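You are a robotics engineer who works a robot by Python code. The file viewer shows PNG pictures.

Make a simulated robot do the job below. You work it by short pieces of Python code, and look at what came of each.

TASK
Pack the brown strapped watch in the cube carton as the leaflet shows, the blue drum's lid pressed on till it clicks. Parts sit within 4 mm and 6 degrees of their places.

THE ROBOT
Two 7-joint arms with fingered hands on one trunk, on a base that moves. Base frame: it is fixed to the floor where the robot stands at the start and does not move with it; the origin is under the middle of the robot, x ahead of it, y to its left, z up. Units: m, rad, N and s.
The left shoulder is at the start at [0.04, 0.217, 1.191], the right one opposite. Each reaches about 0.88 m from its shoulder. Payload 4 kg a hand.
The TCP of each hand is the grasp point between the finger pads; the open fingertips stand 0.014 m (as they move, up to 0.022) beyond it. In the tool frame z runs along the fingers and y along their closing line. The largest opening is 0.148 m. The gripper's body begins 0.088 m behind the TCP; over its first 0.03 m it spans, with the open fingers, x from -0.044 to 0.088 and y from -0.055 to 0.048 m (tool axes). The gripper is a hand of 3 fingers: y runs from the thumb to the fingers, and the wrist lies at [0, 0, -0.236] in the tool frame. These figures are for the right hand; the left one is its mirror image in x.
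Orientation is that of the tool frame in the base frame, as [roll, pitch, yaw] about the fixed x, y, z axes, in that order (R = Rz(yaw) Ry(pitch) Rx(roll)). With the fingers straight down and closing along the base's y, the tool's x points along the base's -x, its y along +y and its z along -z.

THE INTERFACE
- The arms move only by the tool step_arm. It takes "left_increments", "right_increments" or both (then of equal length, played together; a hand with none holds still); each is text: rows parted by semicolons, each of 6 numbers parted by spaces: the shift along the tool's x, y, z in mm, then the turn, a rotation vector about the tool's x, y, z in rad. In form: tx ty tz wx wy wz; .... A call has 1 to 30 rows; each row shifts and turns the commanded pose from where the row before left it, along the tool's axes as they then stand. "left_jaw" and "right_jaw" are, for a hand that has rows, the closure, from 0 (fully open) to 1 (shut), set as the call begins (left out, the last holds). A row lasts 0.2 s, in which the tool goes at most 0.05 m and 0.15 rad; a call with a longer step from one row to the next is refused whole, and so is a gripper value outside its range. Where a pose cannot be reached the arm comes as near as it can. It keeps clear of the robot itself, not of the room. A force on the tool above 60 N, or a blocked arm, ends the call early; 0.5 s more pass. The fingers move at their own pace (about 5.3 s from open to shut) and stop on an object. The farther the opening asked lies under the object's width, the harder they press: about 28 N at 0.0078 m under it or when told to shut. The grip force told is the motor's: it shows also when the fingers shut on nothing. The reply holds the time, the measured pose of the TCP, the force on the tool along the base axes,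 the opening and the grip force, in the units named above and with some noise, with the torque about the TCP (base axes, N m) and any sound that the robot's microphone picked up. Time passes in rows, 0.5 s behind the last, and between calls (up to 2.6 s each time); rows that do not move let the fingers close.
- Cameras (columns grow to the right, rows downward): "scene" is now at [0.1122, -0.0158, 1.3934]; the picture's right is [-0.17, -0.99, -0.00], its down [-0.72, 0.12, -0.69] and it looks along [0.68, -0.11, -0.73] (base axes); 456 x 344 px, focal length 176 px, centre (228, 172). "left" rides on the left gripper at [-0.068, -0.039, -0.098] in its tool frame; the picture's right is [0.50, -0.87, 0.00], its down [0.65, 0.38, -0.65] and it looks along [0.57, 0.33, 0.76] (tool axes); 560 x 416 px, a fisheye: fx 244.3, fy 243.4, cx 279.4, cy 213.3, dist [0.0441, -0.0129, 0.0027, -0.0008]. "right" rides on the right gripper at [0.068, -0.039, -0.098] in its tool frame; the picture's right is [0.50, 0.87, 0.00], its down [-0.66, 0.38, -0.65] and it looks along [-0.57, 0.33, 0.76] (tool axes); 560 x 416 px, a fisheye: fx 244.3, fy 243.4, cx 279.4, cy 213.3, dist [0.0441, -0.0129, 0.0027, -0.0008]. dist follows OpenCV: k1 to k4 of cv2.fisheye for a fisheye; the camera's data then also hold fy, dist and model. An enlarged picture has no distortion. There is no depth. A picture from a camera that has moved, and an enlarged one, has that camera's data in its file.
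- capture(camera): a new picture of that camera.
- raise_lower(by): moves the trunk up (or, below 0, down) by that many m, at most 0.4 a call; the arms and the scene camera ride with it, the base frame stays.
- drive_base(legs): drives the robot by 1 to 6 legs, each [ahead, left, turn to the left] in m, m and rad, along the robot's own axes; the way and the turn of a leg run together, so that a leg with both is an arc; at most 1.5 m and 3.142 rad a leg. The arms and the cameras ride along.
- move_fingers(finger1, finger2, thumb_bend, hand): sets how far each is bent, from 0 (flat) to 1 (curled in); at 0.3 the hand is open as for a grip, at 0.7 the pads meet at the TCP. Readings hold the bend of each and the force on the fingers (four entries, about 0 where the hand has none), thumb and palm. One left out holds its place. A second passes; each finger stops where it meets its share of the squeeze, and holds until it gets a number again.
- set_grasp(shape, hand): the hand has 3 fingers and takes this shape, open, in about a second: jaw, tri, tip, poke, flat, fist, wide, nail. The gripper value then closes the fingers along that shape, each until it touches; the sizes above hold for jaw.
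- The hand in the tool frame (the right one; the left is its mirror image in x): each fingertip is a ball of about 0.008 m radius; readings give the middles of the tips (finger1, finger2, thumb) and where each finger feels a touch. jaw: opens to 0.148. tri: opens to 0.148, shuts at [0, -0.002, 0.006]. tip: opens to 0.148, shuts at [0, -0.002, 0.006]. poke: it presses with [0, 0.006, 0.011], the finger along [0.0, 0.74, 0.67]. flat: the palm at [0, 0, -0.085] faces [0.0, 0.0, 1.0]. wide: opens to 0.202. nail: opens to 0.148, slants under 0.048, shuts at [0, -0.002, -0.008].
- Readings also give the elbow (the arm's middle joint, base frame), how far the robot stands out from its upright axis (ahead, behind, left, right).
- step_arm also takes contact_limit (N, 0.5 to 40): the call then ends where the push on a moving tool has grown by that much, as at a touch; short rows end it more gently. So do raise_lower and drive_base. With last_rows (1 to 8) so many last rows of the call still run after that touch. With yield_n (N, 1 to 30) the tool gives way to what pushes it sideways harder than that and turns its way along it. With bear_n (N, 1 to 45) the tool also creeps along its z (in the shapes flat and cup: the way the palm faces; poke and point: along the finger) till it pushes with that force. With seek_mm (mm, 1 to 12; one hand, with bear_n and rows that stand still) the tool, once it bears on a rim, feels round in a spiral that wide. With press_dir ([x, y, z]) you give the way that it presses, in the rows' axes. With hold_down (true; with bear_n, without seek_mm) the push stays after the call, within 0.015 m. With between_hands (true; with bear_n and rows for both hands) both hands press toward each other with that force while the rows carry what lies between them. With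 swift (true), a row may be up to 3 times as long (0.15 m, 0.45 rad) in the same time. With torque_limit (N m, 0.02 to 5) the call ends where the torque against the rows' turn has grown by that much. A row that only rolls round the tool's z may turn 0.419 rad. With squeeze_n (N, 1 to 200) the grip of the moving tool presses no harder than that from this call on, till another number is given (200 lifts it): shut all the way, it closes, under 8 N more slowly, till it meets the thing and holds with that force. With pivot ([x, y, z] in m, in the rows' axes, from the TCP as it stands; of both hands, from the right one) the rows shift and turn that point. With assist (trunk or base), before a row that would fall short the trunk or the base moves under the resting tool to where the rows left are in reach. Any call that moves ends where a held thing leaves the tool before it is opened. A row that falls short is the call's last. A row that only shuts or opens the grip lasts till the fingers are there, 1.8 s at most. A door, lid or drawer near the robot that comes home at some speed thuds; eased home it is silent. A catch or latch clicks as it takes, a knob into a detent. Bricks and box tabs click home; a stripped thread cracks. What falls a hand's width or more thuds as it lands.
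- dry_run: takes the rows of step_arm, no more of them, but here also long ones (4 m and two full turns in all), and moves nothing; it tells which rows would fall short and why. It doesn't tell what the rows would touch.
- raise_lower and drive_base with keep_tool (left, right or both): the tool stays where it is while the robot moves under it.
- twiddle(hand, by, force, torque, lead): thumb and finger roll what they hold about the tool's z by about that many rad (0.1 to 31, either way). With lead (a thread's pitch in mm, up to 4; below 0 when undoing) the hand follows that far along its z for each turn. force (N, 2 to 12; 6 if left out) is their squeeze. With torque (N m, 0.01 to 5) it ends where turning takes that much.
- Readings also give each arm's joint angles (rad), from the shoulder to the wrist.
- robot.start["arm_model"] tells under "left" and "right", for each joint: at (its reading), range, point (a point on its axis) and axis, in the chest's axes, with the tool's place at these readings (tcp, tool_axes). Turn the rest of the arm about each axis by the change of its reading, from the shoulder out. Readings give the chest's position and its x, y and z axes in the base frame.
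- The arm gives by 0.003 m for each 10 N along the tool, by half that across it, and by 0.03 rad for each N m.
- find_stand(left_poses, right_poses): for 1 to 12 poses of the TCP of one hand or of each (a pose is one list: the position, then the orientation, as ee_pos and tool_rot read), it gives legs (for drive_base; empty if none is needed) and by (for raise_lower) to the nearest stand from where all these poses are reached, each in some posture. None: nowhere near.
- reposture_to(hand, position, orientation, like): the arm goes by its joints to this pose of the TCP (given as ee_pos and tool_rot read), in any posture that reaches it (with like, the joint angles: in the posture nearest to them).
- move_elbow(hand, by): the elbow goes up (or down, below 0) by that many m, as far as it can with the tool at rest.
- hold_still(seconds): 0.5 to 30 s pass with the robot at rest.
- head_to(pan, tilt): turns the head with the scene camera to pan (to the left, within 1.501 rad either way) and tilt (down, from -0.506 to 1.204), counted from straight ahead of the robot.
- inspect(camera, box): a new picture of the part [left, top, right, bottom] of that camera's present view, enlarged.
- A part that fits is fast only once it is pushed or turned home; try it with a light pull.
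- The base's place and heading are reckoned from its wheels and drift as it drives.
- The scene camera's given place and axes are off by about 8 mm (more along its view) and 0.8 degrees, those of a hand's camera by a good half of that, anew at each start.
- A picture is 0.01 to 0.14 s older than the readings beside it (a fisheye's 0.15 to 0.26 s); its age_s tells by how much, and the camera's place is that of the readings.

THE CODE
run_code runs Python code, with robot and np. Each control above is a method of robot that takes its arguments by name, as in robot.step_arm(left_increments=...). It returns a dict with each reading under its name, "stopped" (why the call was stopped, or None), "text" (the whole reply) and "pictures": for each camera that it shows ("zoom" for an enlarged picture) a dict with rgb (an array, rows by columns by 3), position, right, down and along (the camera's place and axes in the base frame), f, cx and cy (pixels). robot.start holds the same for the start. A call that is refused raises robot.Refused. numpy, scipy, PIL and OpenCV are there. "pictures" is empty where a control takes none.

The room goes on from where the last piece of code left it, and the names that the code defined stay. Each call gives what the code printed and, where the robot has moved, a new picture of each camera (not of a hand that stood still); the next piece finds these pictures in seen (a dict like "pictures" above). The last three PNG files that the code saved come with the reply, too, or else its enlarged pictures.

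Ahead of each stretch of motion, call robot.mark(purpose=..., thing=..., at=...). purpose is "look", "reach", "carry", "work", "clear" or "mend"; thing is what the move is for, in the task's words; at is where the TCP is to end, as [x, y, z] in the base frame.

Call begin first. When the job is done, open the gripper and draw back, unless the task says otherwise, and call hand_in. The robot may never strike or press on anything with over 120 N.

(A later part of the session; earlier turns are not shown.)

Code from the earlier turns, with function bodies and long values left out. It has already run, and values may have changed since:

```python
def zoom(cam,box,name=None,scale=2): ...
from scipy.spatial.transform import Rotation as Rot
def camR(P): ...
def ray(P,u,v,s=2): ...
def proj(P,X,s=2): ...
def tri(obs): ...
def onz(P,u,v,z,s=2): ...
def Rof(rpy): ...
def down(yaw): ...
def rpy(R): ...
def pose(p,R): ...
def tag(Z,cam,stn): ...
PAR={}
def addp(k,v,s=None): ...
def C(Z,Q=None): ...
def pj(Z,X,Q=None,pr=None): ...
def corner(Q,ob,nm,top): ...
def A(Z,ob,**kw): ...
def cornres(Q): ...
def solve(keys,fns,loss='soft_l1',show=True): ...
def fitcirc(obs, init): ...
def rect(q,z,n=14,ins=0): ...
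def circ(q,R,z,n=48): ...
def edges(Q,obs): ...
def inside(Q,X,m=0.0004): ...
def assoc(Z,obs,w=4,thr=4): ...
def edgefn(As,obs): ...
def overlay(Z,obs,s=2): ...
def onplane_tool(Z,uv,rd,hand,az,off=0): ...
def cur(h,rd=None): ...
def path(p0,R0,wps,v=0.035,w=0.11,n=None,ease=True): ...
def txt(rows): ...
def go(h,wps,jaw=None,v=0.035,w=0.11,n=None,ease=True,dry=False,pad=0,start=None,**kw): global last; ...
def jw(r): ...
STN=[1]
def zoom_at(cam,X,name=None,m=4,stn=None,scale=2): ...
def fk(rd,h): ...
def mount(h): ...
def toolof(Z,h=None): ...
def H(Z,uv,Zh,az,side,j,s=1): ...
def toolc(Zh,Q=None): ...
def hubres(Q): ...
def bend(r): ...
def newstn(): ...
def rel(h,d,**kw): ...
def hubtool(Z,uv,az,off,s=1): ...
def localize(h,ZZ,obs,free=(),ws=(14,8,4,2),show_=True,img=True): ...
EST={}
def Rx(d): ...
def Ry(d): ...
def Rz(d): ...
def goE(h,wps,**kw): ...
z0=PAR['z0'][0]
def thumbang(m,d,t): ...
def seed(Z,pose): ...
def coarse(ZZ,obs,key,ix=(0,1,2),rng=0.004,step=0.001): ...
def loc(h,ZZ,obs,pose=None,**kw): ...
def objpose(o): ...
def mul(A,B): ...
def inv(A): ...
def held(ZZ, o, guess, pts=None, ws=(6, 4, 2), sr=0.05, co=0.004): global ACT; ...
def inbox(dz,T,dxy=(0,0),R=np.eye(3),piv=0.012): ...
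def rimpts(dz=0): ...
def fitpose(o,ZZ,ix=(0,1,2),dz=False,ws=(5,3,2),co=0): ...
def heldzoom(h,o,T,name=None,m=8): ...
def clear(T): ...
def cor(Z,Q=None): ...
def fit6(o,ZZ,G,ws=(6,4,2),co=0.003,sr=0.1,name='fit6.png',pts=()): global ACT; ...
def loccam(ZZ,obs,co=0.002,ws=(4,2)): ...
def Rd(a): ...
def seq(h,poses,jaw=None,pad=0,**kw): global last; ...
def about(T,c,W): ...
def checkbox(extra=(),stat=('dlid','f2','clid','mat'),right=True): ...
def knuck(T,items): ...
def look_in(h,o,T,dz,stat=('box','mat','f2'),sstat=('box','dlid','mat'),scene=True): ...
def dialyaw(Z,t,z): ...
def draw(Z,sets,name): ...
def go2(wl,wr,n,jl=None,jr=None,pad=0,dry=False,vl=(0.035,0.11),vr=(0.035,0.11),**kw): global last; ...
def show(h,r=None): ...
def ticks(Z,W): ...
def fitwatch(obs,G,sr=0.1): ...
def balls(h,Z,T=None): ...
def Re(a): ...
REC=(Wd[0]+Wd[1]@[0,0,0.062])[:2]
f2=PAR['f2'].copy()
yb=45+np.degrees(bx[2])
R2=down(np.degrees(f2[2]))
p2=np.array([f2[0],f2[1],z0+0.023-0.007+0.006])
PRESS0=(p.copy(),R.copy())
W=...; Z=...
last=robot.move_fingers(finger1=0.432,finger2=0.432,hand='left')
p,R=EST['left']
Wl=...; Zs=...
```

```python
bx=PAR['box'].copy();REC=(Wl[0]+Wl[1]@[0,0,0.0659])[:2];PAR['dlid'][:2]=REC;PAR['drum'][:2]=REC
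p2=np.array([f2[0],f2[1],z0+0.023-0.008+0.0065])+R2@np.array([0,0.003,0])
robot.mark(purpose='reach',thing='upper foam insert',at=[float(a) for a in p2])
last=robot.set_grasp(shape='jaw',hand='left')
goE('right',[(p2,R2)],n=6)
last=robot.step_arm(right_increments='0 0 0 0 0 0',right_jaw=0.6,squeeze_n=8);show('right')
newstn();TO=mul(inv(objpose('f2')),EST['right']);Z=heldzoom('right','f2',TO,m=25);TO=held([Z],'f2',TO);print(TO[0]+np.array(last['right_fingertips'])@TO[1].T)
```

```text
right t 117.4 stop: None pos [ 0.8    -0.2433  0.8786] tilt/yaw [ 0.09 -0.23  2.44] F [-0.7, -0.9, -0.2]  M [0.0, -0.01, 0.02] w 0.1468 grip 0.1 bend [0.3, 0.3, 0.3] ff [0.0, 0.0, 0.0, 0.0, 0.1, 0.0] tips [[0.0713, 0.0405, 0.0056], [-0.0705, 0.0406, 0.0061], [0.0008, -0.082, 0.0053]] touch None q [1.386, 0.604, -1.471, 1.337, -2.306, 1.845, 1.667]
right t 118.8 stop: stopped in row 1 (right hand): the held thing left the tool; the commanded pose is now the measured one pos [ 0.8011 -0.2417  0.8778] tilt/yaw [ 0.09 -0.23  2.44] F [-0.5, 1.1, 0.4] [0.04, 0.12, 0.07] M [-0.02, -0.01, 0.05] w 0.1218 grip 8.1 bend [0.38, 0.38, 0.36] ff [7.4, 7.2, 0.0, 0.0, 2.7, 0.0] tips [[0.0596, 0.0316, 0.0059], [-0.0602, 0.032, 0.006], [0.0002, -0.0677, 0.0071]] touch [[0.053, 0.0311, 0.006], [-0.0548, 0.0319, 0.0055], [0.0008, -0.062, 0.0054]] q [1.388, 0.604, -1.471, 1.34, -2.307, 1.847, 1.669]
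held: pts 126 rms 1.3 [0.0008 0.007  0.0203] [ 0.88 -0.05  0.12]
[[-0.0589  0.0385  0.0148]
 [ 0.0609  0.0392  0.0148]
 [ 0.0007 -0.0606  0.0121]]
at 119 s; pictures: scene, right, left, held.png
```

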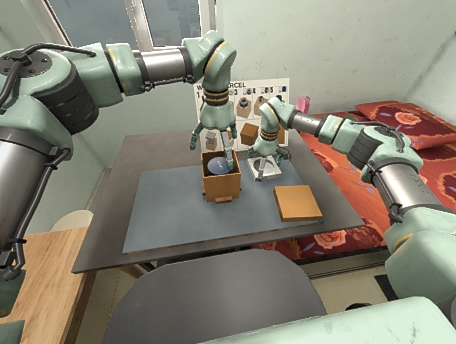

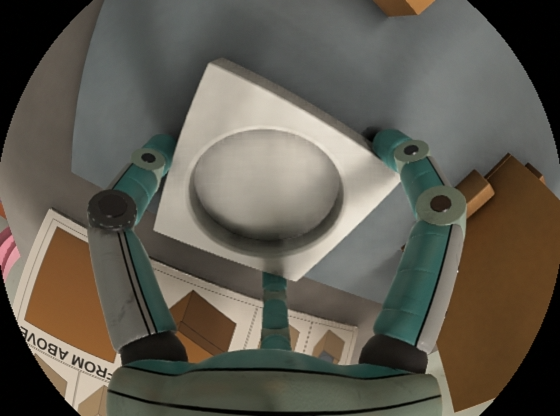

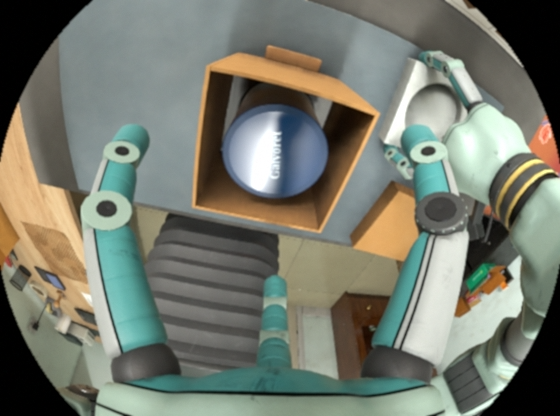

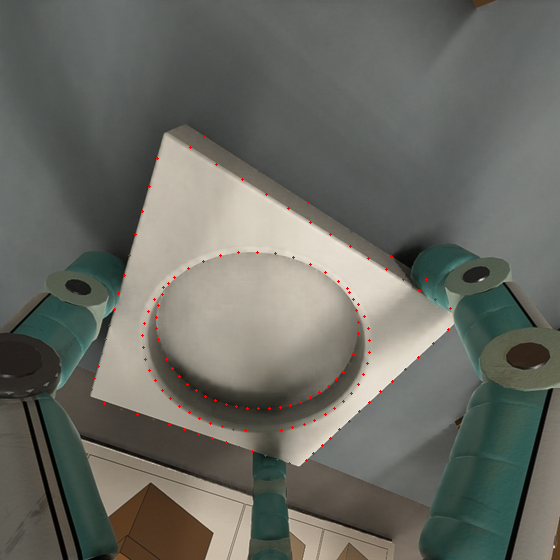

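```python
HC=np.array([0.60,-0.03,1.12])
robot.mark(purpose='carry',thing='upper foam insert',at=[0.60,-0.04,1.12])
p,R=EST['right'];pl,Rl=EST['left']
go2([(pl+[-0.035,0.06,0.02],Rx(-6)@down(38))],[(p+[0,0,0.03],R)],6,pad=2)
newstn();Z=heldzoom('right','f2',TO,m=25);TO=held([Z],'f2',TO);print(TO[0]+np.array(last['right_fingertips'])@TO[1].T)
FH=(HC+[0,0.0115,0],Rx(90))  # foam frame at the handover: its flat face looks to +y
TR=mul(FH,TO);p,R=EST['right']
TL=(np.array([0,-0.006,-0.001]),Rx(180)@down(0))  # left tool in the foam's frame
PL=mul(FH,TL)
wr=[(p+[-0.02,-0.005,0.085],Rx(8)@R),(TR[0]+[0.05,-0.12,-0.025],Rx(-32)@TR[1]),TR]
wl=[(PL[0]+[0.05,0.10,-0.005],Rx(-45)@down(18)),(PL[0]+[0,0.075,0],PL[1])]
print(PL);go2(wl,wr,20,dry=True)
```

```text
left t 120.7 stop: None pos [ 0.7066 -0.0024  1.0689] tilt/yaw [-5.08  3.38 37.79] F [-0.8, 0.1, 0.8] [-0.12, -0.24, -0.25] M [0.02, -0.02, -0.01] w 0.1464 grip 0.0 bend [0.3, 0.3, 0.31] ff [0.0, 0.0, 0.0, 0.0, 0.0, 0.0] tips [[-0.071, 0.0406, 0.0062], [0.0713, 0.0418, 0.0058], [-0.0001, -0.0823, 0.0067]] touch None q [1.869, 0.284, -1.625, 1.602, -1.829, 1.792, -0.148]
right t 120.7 stop: None pos [ 0.8009 -0.2432  0.9083] tilt/yaw [ 0.09 -0.23  2.44] F [-0.5, 0.7, 0.2] [0.1, -0.16, -0.31] M [0.02, 0.03, -0.05] w 0.1211 grip 7.9 bend [0.38, 0.38, 0.37] ff [8.5, 8.2, 0.0, 0.0, 2.8, 0.0] tips [[0.0593, 0.0308, 0.0062], [-0.0599, 0.0304, 0.0058], [-0.0002, -0.0672, 0.0082]] touch [[0.0539, 0.0313, 0.006], [-0.0546, 0.0305, 0.0054], [-0.0002, -0.0616, 0.0034]] q [1.445, 0.614, -1.477, 1.358, -2.292, 1.899, 1.651]
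held: pts 124 rms 1.21 [0.0006 0.0071 0.0205] [ 0.4  -0.2   0.19]
[[-0.0588  0.0377  0.0143]
 [ 0.0604  0.0377  0.0151]
 [ 0.0011 -0.06    0.0118]]
(array([ 0.6   , -0.0175,  1.114 ]), array([[-1.,  0.,  0.],
       [ 0., -0., -1.],
       [ 0., -1.,  0.]]))
every row is in reach
left fingertips at the last pose, as now bent (base frame): [[0.669, 0.052, 1.073], [0.527, 0.052, 1.071], [0.597, 0.052, 1.195]]
right fingertips at the last pose, as now bent (base frame): [[0.537, -0.033, 1.157], [0.656, -0.033, 1.158], [0.596, -0.03, 1.058]]
at 121 s; pictures: scene, right, left, held.png
```

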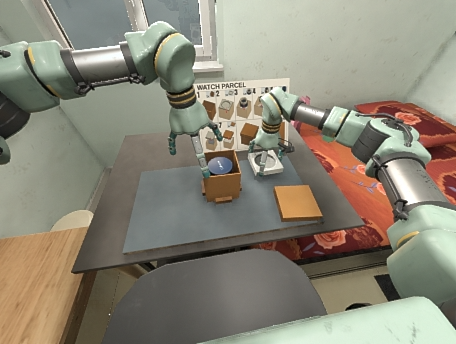

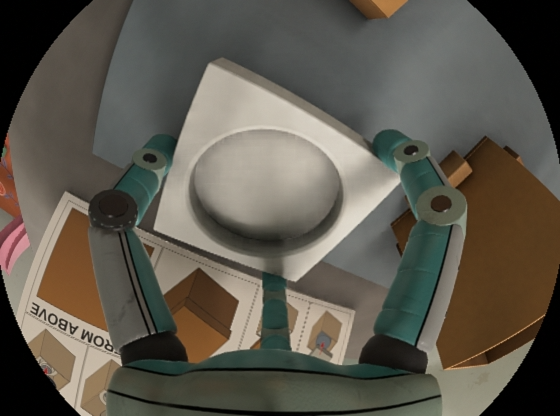

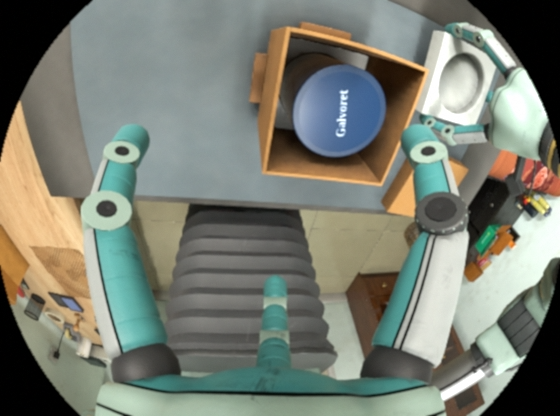

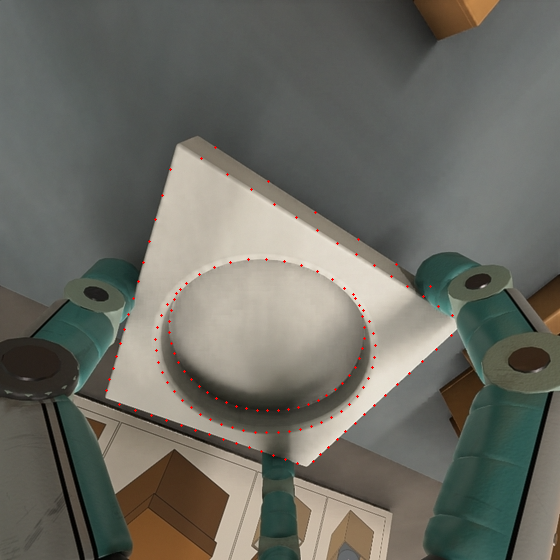

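```python
wl=[(PL[0]+[0.05,0.10,-0.005],Rx(-45)@down(18)),(PL[0]+[0,0.07,0],Rx(3)@PL[1]),(PL[0]+[0,0.04,0],PL[1])]
go2(wl,wr,21,pad=3)
newstn();Z=heldzoom('right','f2',TO,m=25);TO=held([Z],'f2',TO);print(TO[0]+np.array(last['right_fingertips'])@TO[1].T)
G=mul(inv(mul(EST['right'],inv(TO))),EST['left']);Zl=heldzoom('left','f2',G,'a.png',m=25)
Zs=zoom_at('scene',[HC+[0.07,0.1,0.1],HC+[-0.07,-0.1,-0.1],HC+[-0.07,0.12,0.1]],'b.png')
```

```text
left t 126.5 stop: None pos [0.5977 0.0221 1.1146] tilt/yaw [-89.76  -0.46   0.21] F [0.2, -0.1, 0.1] [0.0, -0.02, -0.24] M [0.03, 0.0, 0.02] w 0.1464 grip 0.1 bend [0.3, 0.3, 0.31] ff [0.0, 0.0, 0.1, 0.0, 0.0, 0.0] tips [[-0.071, 0.0406, 0.0062], [0.0713, 0.0418, 0.0058], [-0.0001, -0.0823, 0.0067]] touch None q [0.829, 0.906, -0.867, 2.229, -1.051, 0.628, -1.089]
right t 126.5 stop: None pos [ 0.5971 -0.0389  1.1261] tilt/yaw [90.45 -0.57 -0.03] F [-0.3, 0.3, -0.4] [0.21, 0.12, -0.04] M [0.0, -0.02, 0.02] w 0.1206 grip 8.1 bend [0.38, 0.37, 0.37] ff [8.8, 8.7, 0.0, 0.1, 2.1, 0.0] tips [[0.0584, 0.0324, 0.0058], [-0.0601, 0.0328, 0.0065], [0.0001, -0.0672, 0.0073]] touch [[0.0536, 0.0325, 0.0056], [-0.0558, 0.0329, 0.0057], [0.0011, -0.0599, 0.0039]] q [0.642, 0.757, -0.524, 2.222, -1.321, 0.915, 2.189]
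held: pts 68 rms 1.27 [0.0025 0.0089 0.0198] [0.36 0.06 0.15]
[[-0.056   0.0412  0.0142]
 [ 0.0625  0.0419  0.0134]
 [ 0.0026 -0.0582  0.0121]]
at 126 s; pictures: scene, right, left, held.png, a.png, b.png
```

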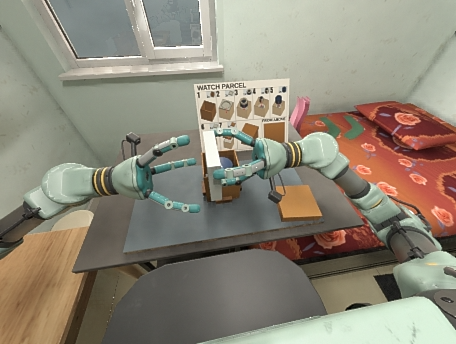

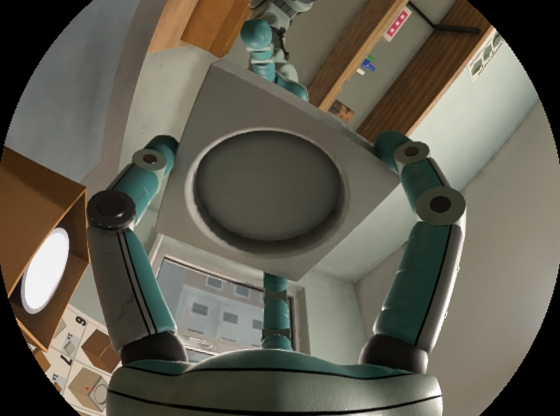

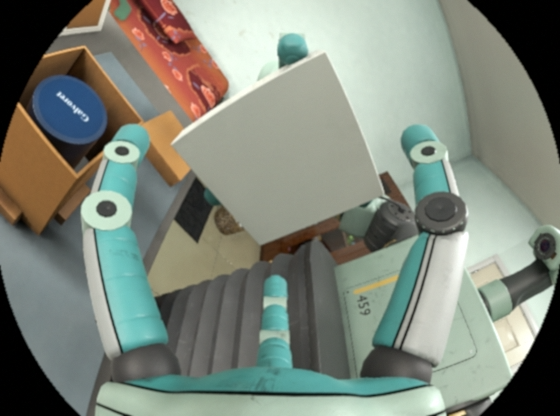

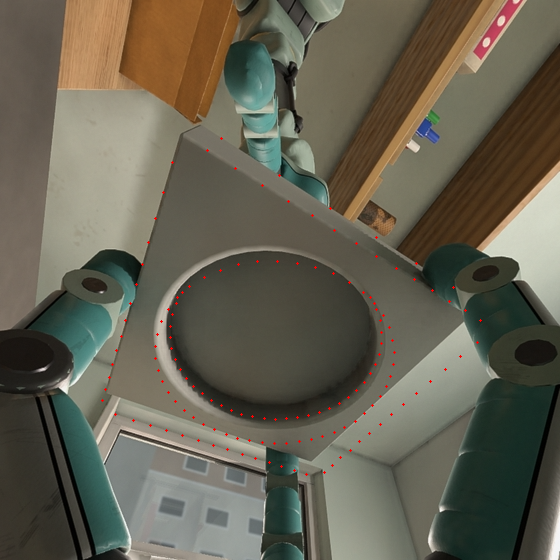

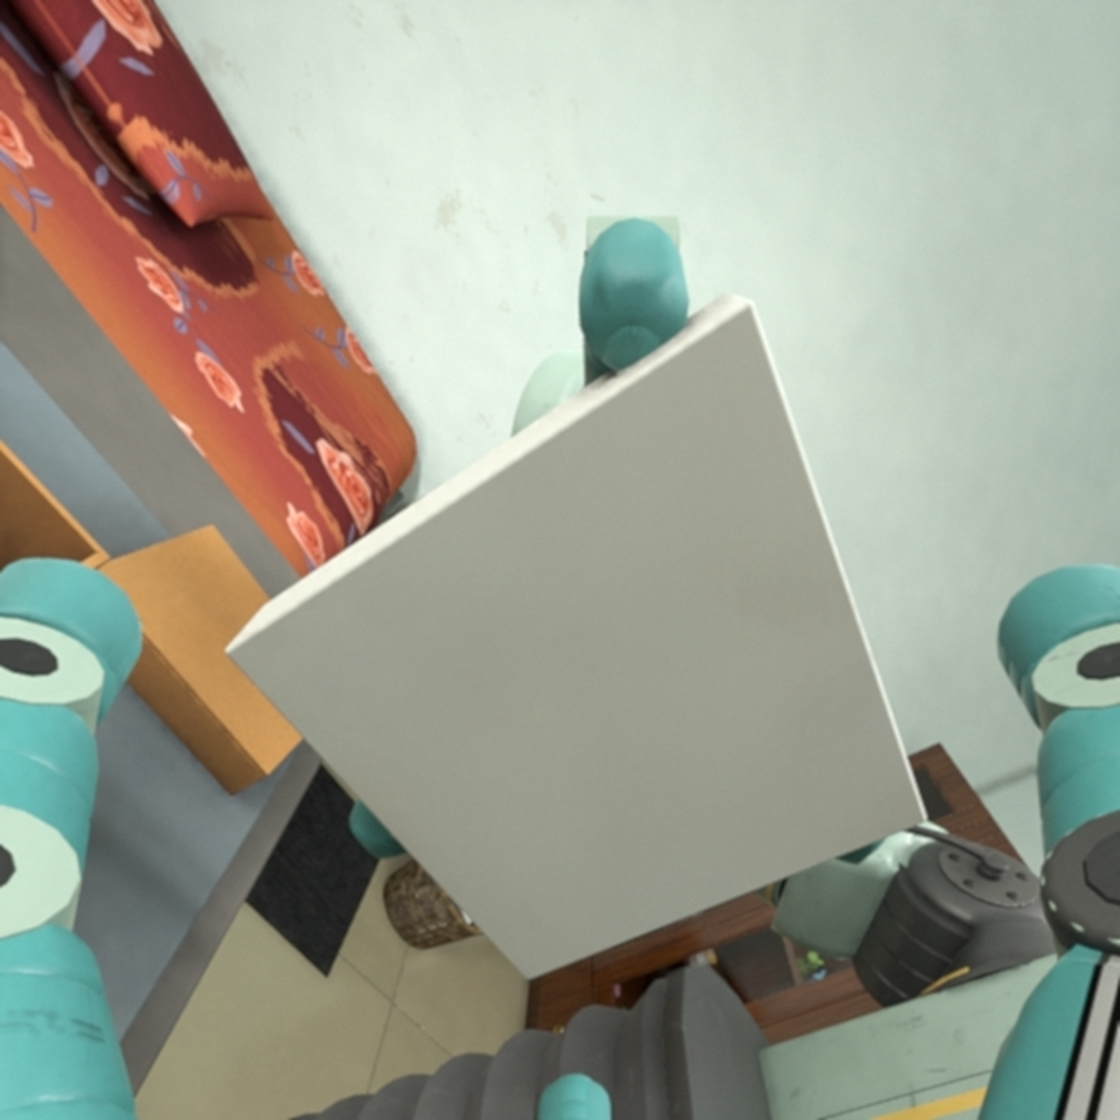

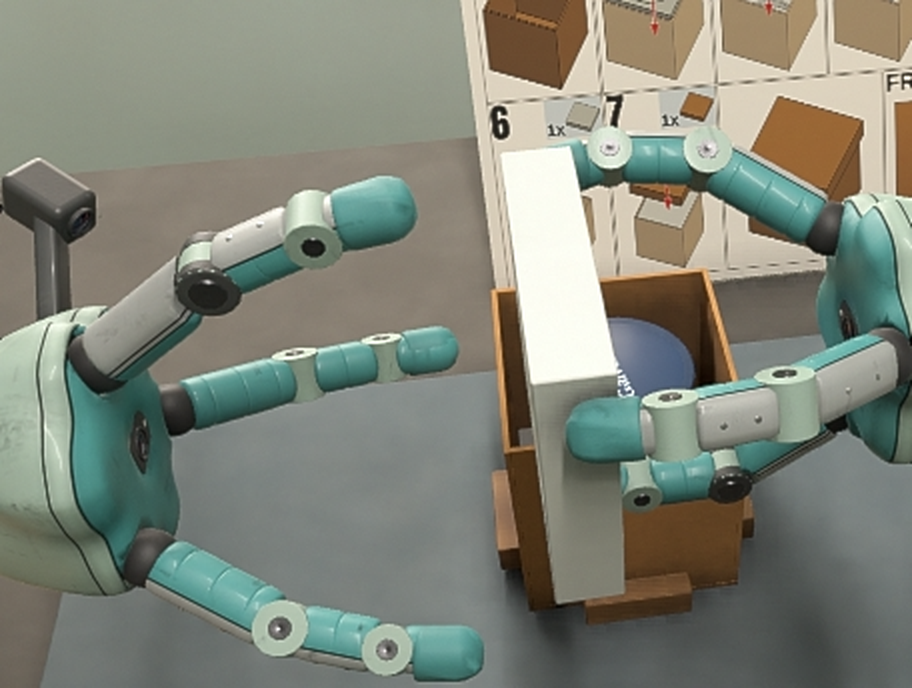

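```python
G=held([Zl],'f2',G,dict(flb=(753,304),frb=(226,651),nlb=(926,818),nrb=(529,979)),ws=(2,2))
F=mul(EST['left'],inv(G));TL=(np.array([0,-0.005,-0.001]),Rx(180)@down(0));PL=mul(F,TL);print(F[0],PL[0]-EST['left'][0],Rot.from_matrix(PL[1]@EST['left'][1].T).as_rotvec(degrees=True))
```

```text
held: pts 32 rms 1.05 [ 0.0016 -0.004  -0.0451] [-179.23   -0.95   -0.12]
[ 0.5991 -0.0226  1.1186] [-0.0009 -0.0441 -0.0004] [-0.7724 -0.1183  0.9463]
at 126 s; pictures: held.png
```

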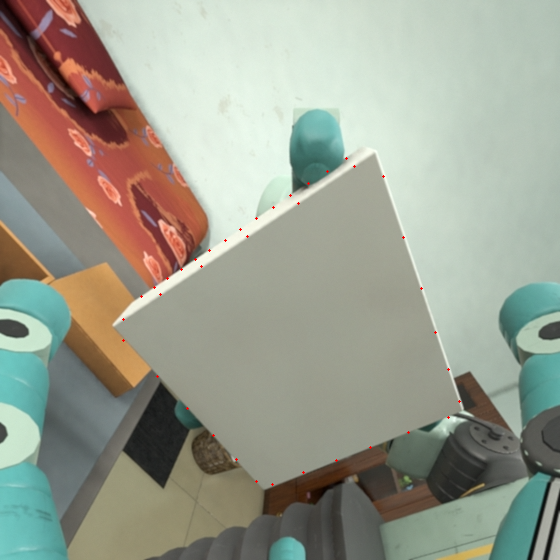

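```python
for nm,uv,z in [('far top',(501,153),1.173),('near top',(530,385),1.173),('near bot',(555,604),1.064),('thumb end',(417,210),1.196),('f1 end',(459,348),1.073),('f2 end',(484,652),1.072),('thumb hub',(313,247),1.193),('f2 hub',(387,651),1.0745)]: print(nm,onz(C(Zs),*uv,z))
print(EST['left'][0])
```

```text
far top [ 0.6568 -0.0185  1.173 ]
near top [ 0.5451 -0.0176  1.173 ]
near bot [ 0.5463 -0.0166  1.064 ]
thumb end [0.5984 0.0078 1.196 ]
f1 end [0.6706 0.0083 1.073 ]
f2 end [0.5266 0.0082 1.072 ]
thumb hub [0.5905 0.0376 1.193 ]
f2 hub [0.531  0.0389 1.0745]
[0.6    0.0225 1.114 ]
at 126 s; pictures: none, as the robot has not moved
```

```python
def _cor(Z,Q=None):
    Q=PAR if Q is None else Q
    e=Q[Z['cam']];R=Z['R'];p=Z['position'];k='n_%s_%s'%(Z['cam'],Z['stn'])
    if k in Q:
        n=Q[k];p=p+n[:3];R=Rot.from_rotvec(n[3:]).as_matrix()@R
    p=p+R@e[:3];R=R@Rot.from_rotvec(e[3:]).as_matrix()
    return p,R
G=held([Zl],'f2',G,dict(flb=(753,304),frb=(226,651),nlb=(926,818),nrb=(529,979)),ws=(2,2))
F=mul(EST['left'],inv(G));PL=mul(F,TL);print(F[0],PL[0]-EST['left'][0],Rot.from_matrix(PL[1]@EST['left'][1].T).as_rotvec(degrees=True))
TO=held([Z],'f2',(np.array([0.0006,0.0071,0.0205]),down(0.2)))
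```

```text
held: pts 33 rms 1.18 [ 0.0017 -0.0056 -0.0376] [-179.1    -1.05   -0.09]
[ 0.599  -0.015   1.1202] [-0.001  -0.0366  0.0012] [-0.8973 -0.0843  1.0522]
held: pts 101 rms 1.32 [-0.      0.0064  0.0211] [ 0.24 -0.29  0.15]
at 126 s; pictures: held.png
```

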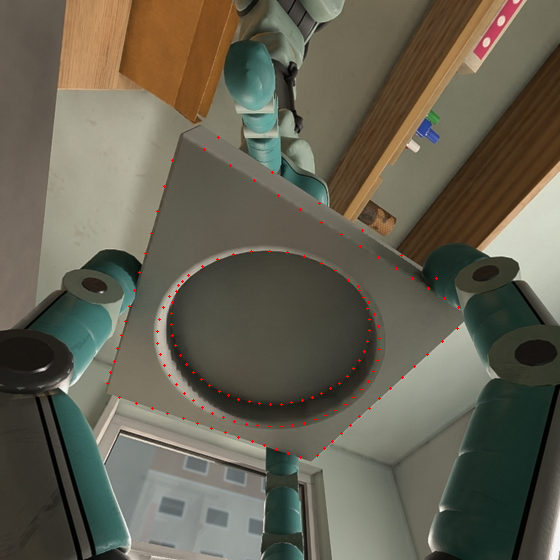

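```python
p,R=EST['left'];PL=(p+[-0.0005,-0.0377,0.0008],Rot.from_rotvec([-0.6,0,0.6],degrees=True).as_matrix()@R)
robot.mark(purpose='reach',thing='upper foam insert',at=[float(a) for a in PL[0]])
goE('left',[PL],n=7)
if last['stopped'] is None:
    last=robot.step_arm(left_increments='0 0 0 0 0 0',left_jaw=0.6,squeeze_n=8);show('left');show('right')
newstn();Zl=heldzoom('left','f2',TL,'a.png',m=25);Zs=zoom_at('scene',[HC+[0.07,0.1,0.1],HC+[-0.07,-0.1,-0.1],HC+[-0.07,0.12,0.1]],'b.png')
G=held([Zl],'f2',TL,sr=0.02);print(G[0]+np.array(last['left_fingertips'])@G[1].T)
```

```text
left t 128.3 stop: None pos [ 0.5983 -0.0148  1.114 ] tilt/yaw [-90.5   -0.86   0.55] F [-0.5, 0.6, -0.6]  M [0.03, -0.02, 0.01] w 0.1464 grip 0.0 bend [0.3, 0.3, 0.31] ff [0.0, 0.0, 0.1, 0.0, 0.0, 0.0] tips [[-0.071, 0.0406, 0.0062], [0.0713, 0.0418, 0.0058], [-0.0001, -0.0823, 0.0067]] touch None q [0.909, 0.829, -0.988, 2.244, -1.173, 0.501, -0.929]
left t 129.8 stop: None pos [ 0.5988 -0.0149  1.1135] tilt/yaw [-90.85  -0.69   0.78] F [-1.0, -0.1, -0.4] [-0.57, -0.15, 0.07] M [-0.02, 0.0, 0.02] w 0.1237 grip 8.2 bend [0.38, 0.37, 0.36] ff [6.2, 6.8, 0.1, 0.0, 2.9, 0.0] tips [[-0.0592, 0.032, 0.0059], [0.0612, 0.0339, 0.0057], [0.0005, -0.0694, 0.007]] touch [[-0.054, 0.0314, 0.0065], [0.0546, 0.034, 0.006], [-0.0002, -0.0632, 0.005]] q [0.895, 0.824, -0.979, 2.241, -1.164, 0.501, -0.942]
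right t 129.8 stop: None pos [ 0.5971 -0.0391  1.1265] tilt/yaw [90.5  -0.57 -0.03] F [0.7, 0.7, 2.0] [0.41, 0.08, 0.66] M [0.05, -0.01, -0.04] w 0.1209 grip 8.3 bend [0.38, 0.37, 0.37] ff [8.5, 9.0, 0.0, 0.0, 1.7, 0.1] tips [[0.0588, 0.033, 0.007], [-0.0601, 0.0328, 0.0065], [0.0001, -0.0672, 0.0073]] touch [[0.0536, 0.0327, 0.0063], [-0.0549, 0.0335, 0.0059], [0.0001, -0.0605, 0.0042]] q [0.642, 0.757, -0.522, 2.224, -1.321, 0.913, 2.19]
held: pts 31 rms 1.07 [ 0.0012 -0.0077 -0.0006] [179.23  -0.36   0.08]
[[ 0.0604 -0.0396  0.0061]
 [-0.06   -0.0416  0.0052]
 [ 0.0006  0.0618  0.0055]]
at 130 s; pictures: scene, left, a.png, b.png, held.png
```

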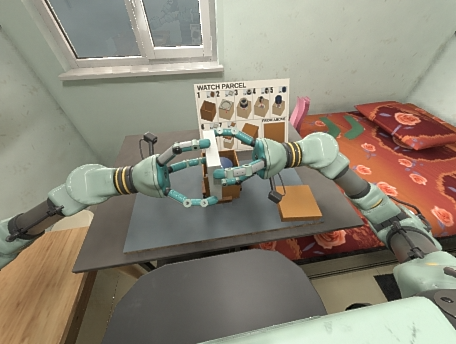

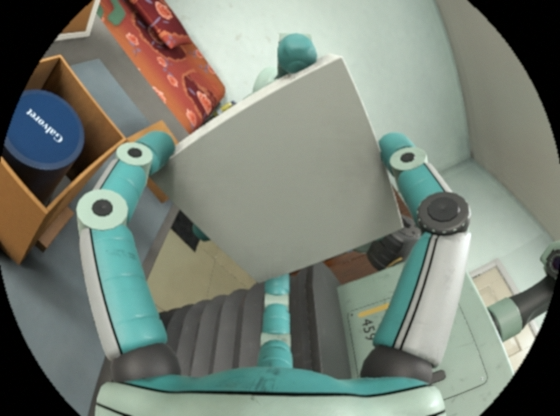

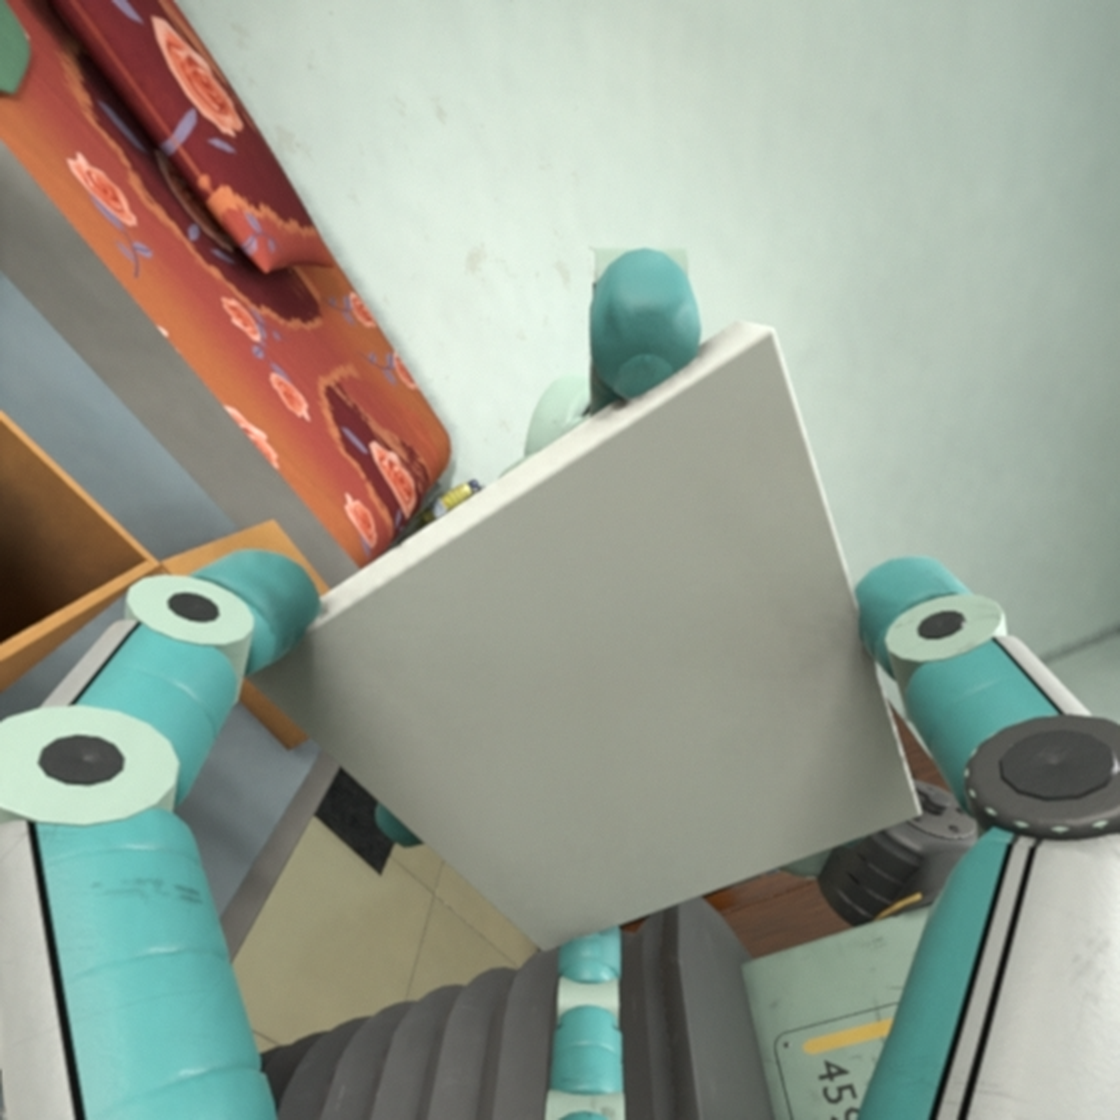

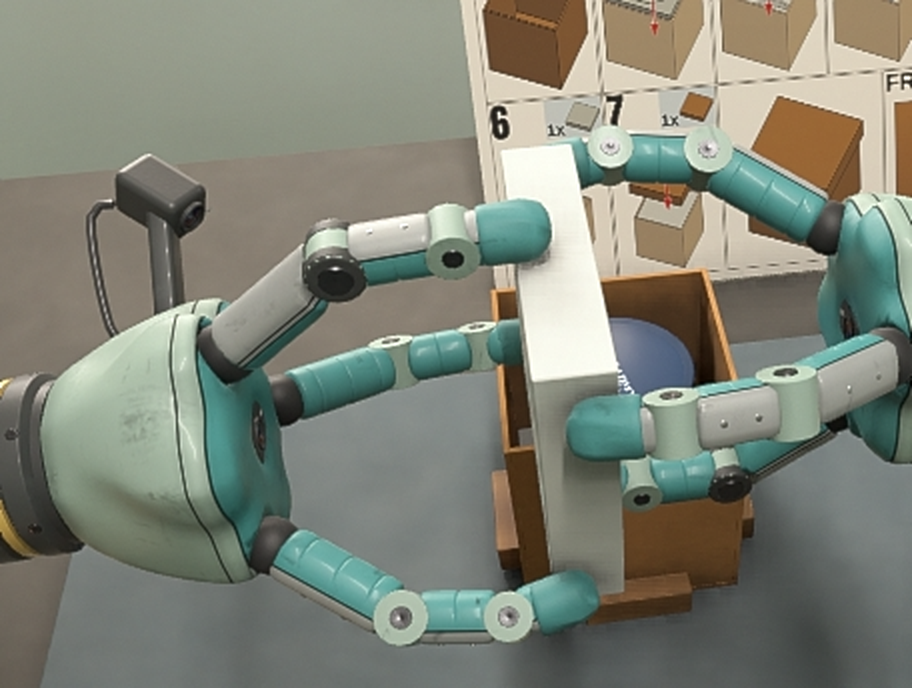

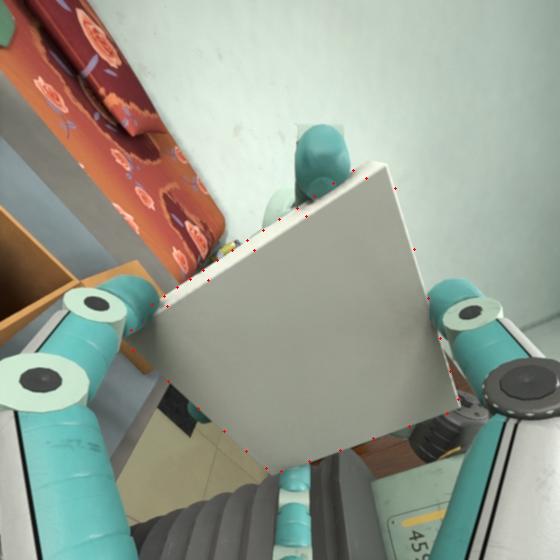

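```python
p,R=EST['right'];robot.mark(purpose='clear',thing='upper foam insert',at=[float(p[0]),float(p[1]-0.05),float(p[2])])
seq('right',[(p,R)]*4+[(p+[0,-d,0],R) for d in (0.003,0.011,0.024,0.039,0.05)],jaw=0.0);show('left')
newstn();Zl=heldzoom('left','f2',G,m=25);G=held([Zl],'f2',G,sr=0.02,co=0.003);print(G[0]+np.array(last['left_fingertips'])@G[1].T)
```

```text
right t 133.2 stop: None pos [ 0.5976 -0.0894  1.1269] tilt/yaw [90.45 -0.57 -0.03] F [-0.2, 0.1, -0.3]  M [0.03, 0.0, 0.04] w 0.1478 grip 0.2 bend [0.3, 0.3, 0.3] ff [0.1, 0.1, 0.0, 0.0, 0.0, 0.0] tips [[0.0714, 0.0416, 0.0061], [-0.0724, 0.0402, 0.0059], [-0.0001, -0.0819, 0.0056]] touch None q [0.559, 0.852, -0.4, 2.182, -1.171, 1.021, 2.018]
left t 133.2 stop: None pos [ 0.5989 -0.0152  1.1138] tilt/yaw [-90.85  -0.69   0.66] F [-0.7, 0.0, -0.3]  M [-0.01, -0.02, 0.0] w 0.123 grip 8.2 bend [0.38, 0.37, 0.36] ff [7.3, 7.6, 0.0, 0.0, 2.9, 0.0] tips [[-0.0591, 0.0327, 0.0056], [0.0612, 0.0327, 0.006], [0.0005, -0.0694, 0.007]] touch [[-0.0539, 0.0333, 0.0059], [0.0555, 0.0344, 0.0056], [-0.0003, -0.0638, 0.0047]] q [0.897, 0.824, -0.979, 2.241, -1.164, 0.503, -0.942]
held: pts 30 rms 0.98 [ 0.0012 -0.008  -0.0006] [178.98  -0.27   0.18]
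[[ 0.0603 -0.0404  0.0059]
 [-0.06   -0.0407  0.0057]
 [ 0.0004  0.0616  0.0052]]
at 133 s; pictures: scene, right, held.png
```

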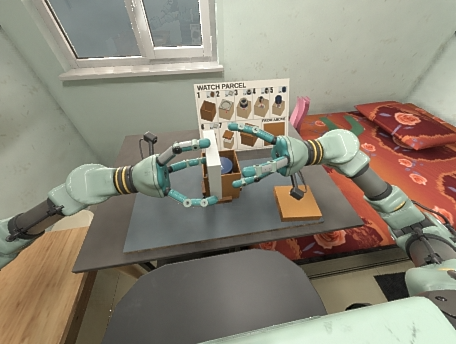

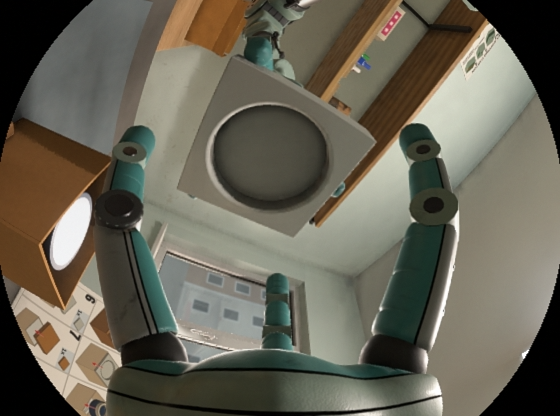

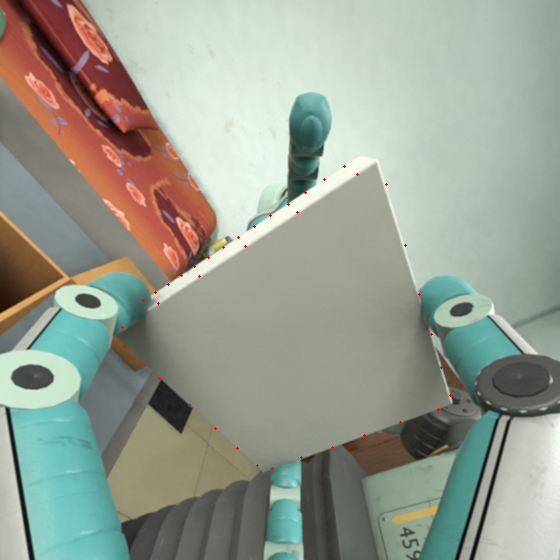

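```python
TO=mul(inv((np.array([0,0,0.023]),Rx(180))),G);print(TO[0])
PAR['f2'][6:]=[1e-4,0.01];PAR['f2'][:3]=bx[:3];PAR['dz_f2'][0]=0.144
cl=PAR['clid'].copy();Rc=down(np.degrees(cl[2]));pc=np.array([cl[0],cl[1],z0+0.03])
dxy=(REC-bx[:2])*0.6;Tb=inbox(0.144,TO,dxy)
wl=[([0.665,-0.035,1.105],Rx(-48)@Tb[1]),(Tb[0]+[-0.008,0.002,0.04],Rx(-4)@Tb[1]),Tb]
wr=[([0.605,-0.225,1.09],Rx(52)@down(-2)),(pc+[0,0,0.09],Rc)]
go2(wl,wr,19,dry=True)
robot.mark(purpose='carry',thing='upper foam insert',at=[float(a) for a in inbox(0.125,TO,dxy)[0]])
last=robot.set_grasp(shape='wide',hand='right')
go2(wl,wr,19,pad=4,jr=0.13)
def look_top(h,o,T,other,stat,sstat):
    newstn();Z=heldzoom(h,o,T,m=25);Zl=[Z,zoom_at(h,np.vstack([rimpts(),rimpts(-0.135)])),tag(zoom(h,[70,10,300,220]),h,STN[0]),tag(zoom(h,[280,10,520,230]),h,STN[0])]
    loc(h,Zl,list(stat))
    Zs=zoom_at('scene',np.vstack([rimpts(-0.02),rimpts(0.045)]),m=6);ZS_=[Zs]+[zoom_at('scene',edges(PAR,[s])[0]) for s in sstat];loccam(ZS_,list(sstat),co=0)
    L=[Z,Zs]
    if other:
        Zo=zoom_at(other,np.vstack([rimpts(-0.02),rimpts(0.045)]));ZO=[Zo,zoom_at(other,edges(PAR,['box'])[0]),tag(zoom(other,[130,20,430,280]),other,STN[0])];loc(other,ZO,list(stat),img=False);L+=[Zo]
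    return fit6(o,L,mul(EST[h],inv(T)),co=0.002),L
W,L=look_top('left','f2',TO,'right',('box','mat','clid'),('box','mat'))
```

```text
[0.0012 0.008  0.0236]
every row is in reach
left fingertips at the last pose, as now bent (base frame): [[0.8, -0.022, 1.019], [0.68, -0.02, 1.018], [0.739, -0.123, 1.02]]
right fingertips at the last pose, as now bent (base frame): [[0.549, -0.256, 0.97], [0.691, -0.274, 0.971], [0.604, -0.387, 0.97]]
left t 139.8 stop: None pos [ 0.7403 -0.0529  1.0253] tilt/yaw [-1.07 -0.17 -1.58] F [-0.3, -0.5, -0.2] [-0.02, 0.13, 0.08] M [-0.02, 0.01, -0.01] w 0.1234 grip 8.0 bend [0.38, 0.37, 0.36] ff [7.7, 8.1, 0.0, 0.0, 2.1, 0.1] tips [[-0.0591, 0.0327, 0.0056], [0.0598, 0.0342, 0.0063], [0.0005, -0.0694, 0.007]] touch [[-0.0543, 0.0328, 0.0063], [0.0553, 0.0341, 0.006], [-0.0001, -0.0617, 0.0051]] q [1.908, 0.042, -1.874, 1.312, -1.66, 1.644, -0.902]
right t 139.8 stop: None pos [ 0.6143 -0.3057  0.9745] tilt/yaw [-0.15 -0.29 -7.2 ] F [-0.2, 0.3, 0.4] [0.09, -0.18, -0.18] M [0.0, -0.02, -0.02] w 0.1751 grip 0.2 bend [0.19, 0.18, 0.11] ff [0.1, 0.0, 0.0, 0.0, 0.0, 0.1] tips [[0.0838, 0.0487, -0.0031], [-0.0829, 0.0485, -0.0025], [-0.0003, -0.0952, -0.0033]] touch None q [1.342, 1.068, -1.183, 2.164, -2.368, 2.238, 1.963]
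n [ 3.3832 -1.8165  0.6189 -0.7024  4.6176 -0.9353] pts 274 of 309 rms 0.72
TCP vis [ 0.7428 -0.0552  1.0253] [-0.98  0.07 -1.5 ] read-vis [-2.4756  2.3396 -0.0396]
vis-expected [ 0.953  -0.5366  0.8063]
n_scene_41 [ 1.2254  0.1212 -0.0309 -0.2894  0.5558  0.2386] 284 0.97
n [ 1.5546 -1.1186 -0.8513 -0.7221  1.279  -1.6123] pts 190 of 319 rms 0.65
TCP vis [ 0.6159 -0.3066  0.9751] [-0.07 -0.28 -7.2 ] read-vis [-1.5875  0.9259 -0.6303]
vis-expected [-1.2722  0.1524 -1.848 ]
f2 pts [48, 44, 31] rms 1.3 in box frame mm [  0.7704  -0.0857 144.6844] [0.95 0.6  0.05]
at 140 s; pictures: scene, right, left, fit6.png
```

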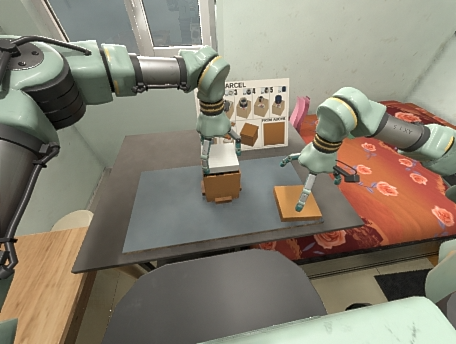

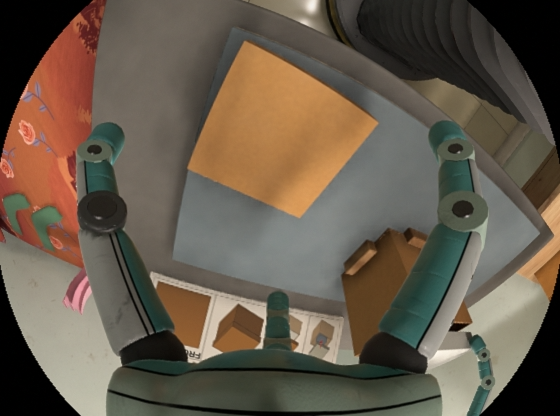

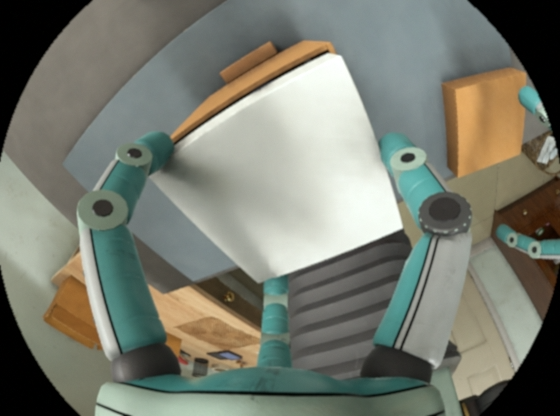

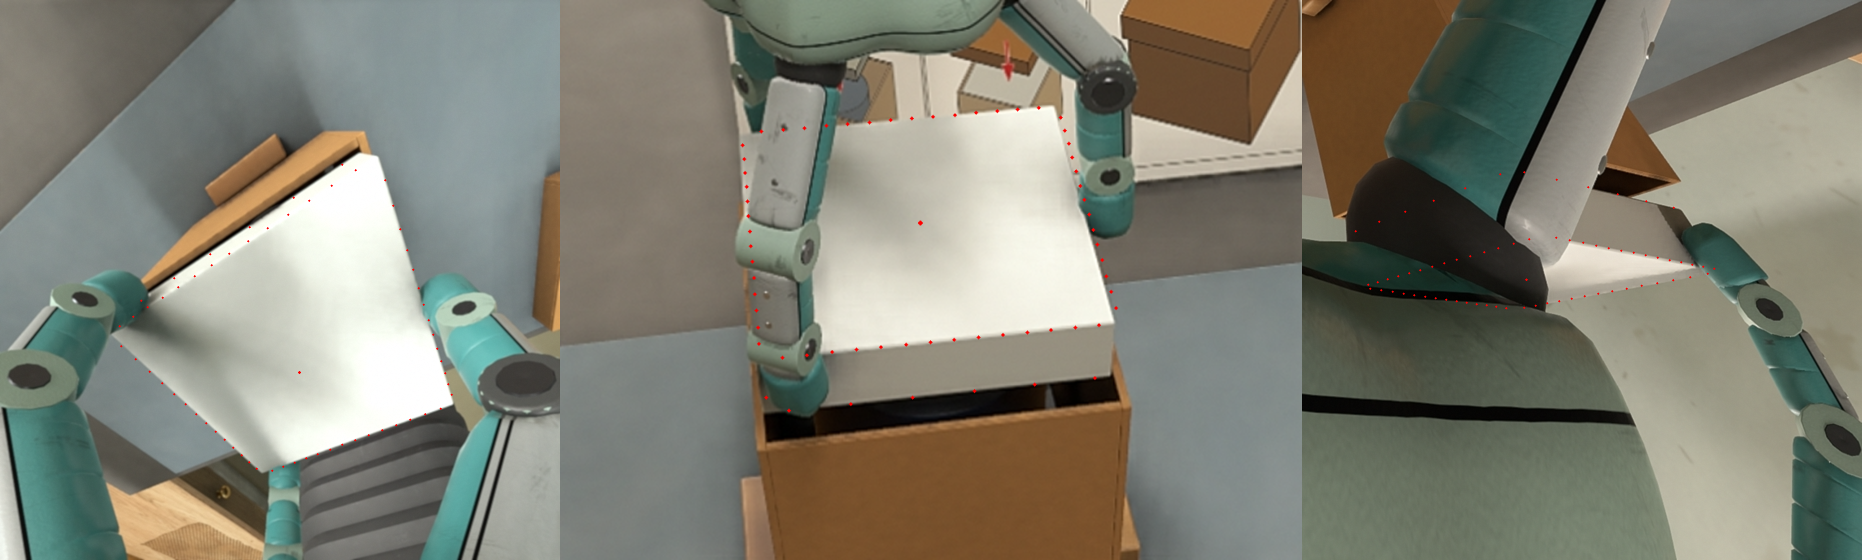

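```python
TO=mul(inv(W),EST['left']);print(TO[0]+np.array(last['left_fingertips'])@TO[1].T)
seq('left',[inbox(z,TO,dxy) for z in (0.142,0.139,0.1365,0.134,0.131,0.1285,0.1265,0.125)],contact_limit=4,pad=2)
PAR['dz_f2'][0]=0.125
W,L=look_top('left','f2',TO,None,('box','mat','clid'),('box','mat'))
```

```text
[[ 0.0603  0.04    0.0174]
 [-0.0585  0.042   0.0156]
 [ 0.0002 -0.0618  0.0189]]
left t 142.0 stop: None pos [ 0.7397 -0.0528  1.0058] tilt/yaw [-2.04 -0.86 -1.52] F [0.4, -0.4, 1.0] [-0.02, -0.07, 0.81] M [0.02, 0.01, -0.02] w 0.1231 grip 8.1 bend [0.38, 0.37, 0.36] ff [8.1, 9.2, 0.1, 0.0, 1.9, 0.0] tips [[-0.0591, 0.0327, 0.0056], [0.0608, 0.0337, 0.0058], [0.0005, -0.0694, 0.007]] touch [[-0.0544, 0.0327, 0.0064], [0.0561, 0.0337, 0.0072], [-0.0002, -0.0617, 0.0063]] q [1.873, 0.061, -1.873, 1.356, -1.686, 1.587, -0.846]
n [ 4.8693 -5.0415 -2.8708  3.7875 10.6475 -5.982 ] pts 230 of 344 rms 1.23
TCP vis [ 0.7427 -0.0572  1.0039] [-1.75 -0.26 -1.76] read-vis [-2.9715  4.4045  1.9348]
vis-expected [ 0.9951 -2.2955 -1.6769]
n_scene_42 [ 2.0218  0.0981  0.4358 -0.2032  1.6944  0.3119] 293 0.91
f2 pts [48, 27] rms 1.01 in box frame mm [  2.6209  -2.2187 123.6607] [-0.94  1.12 -0.22]
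at 142 s; pictures: scene, left, fit6.png
```

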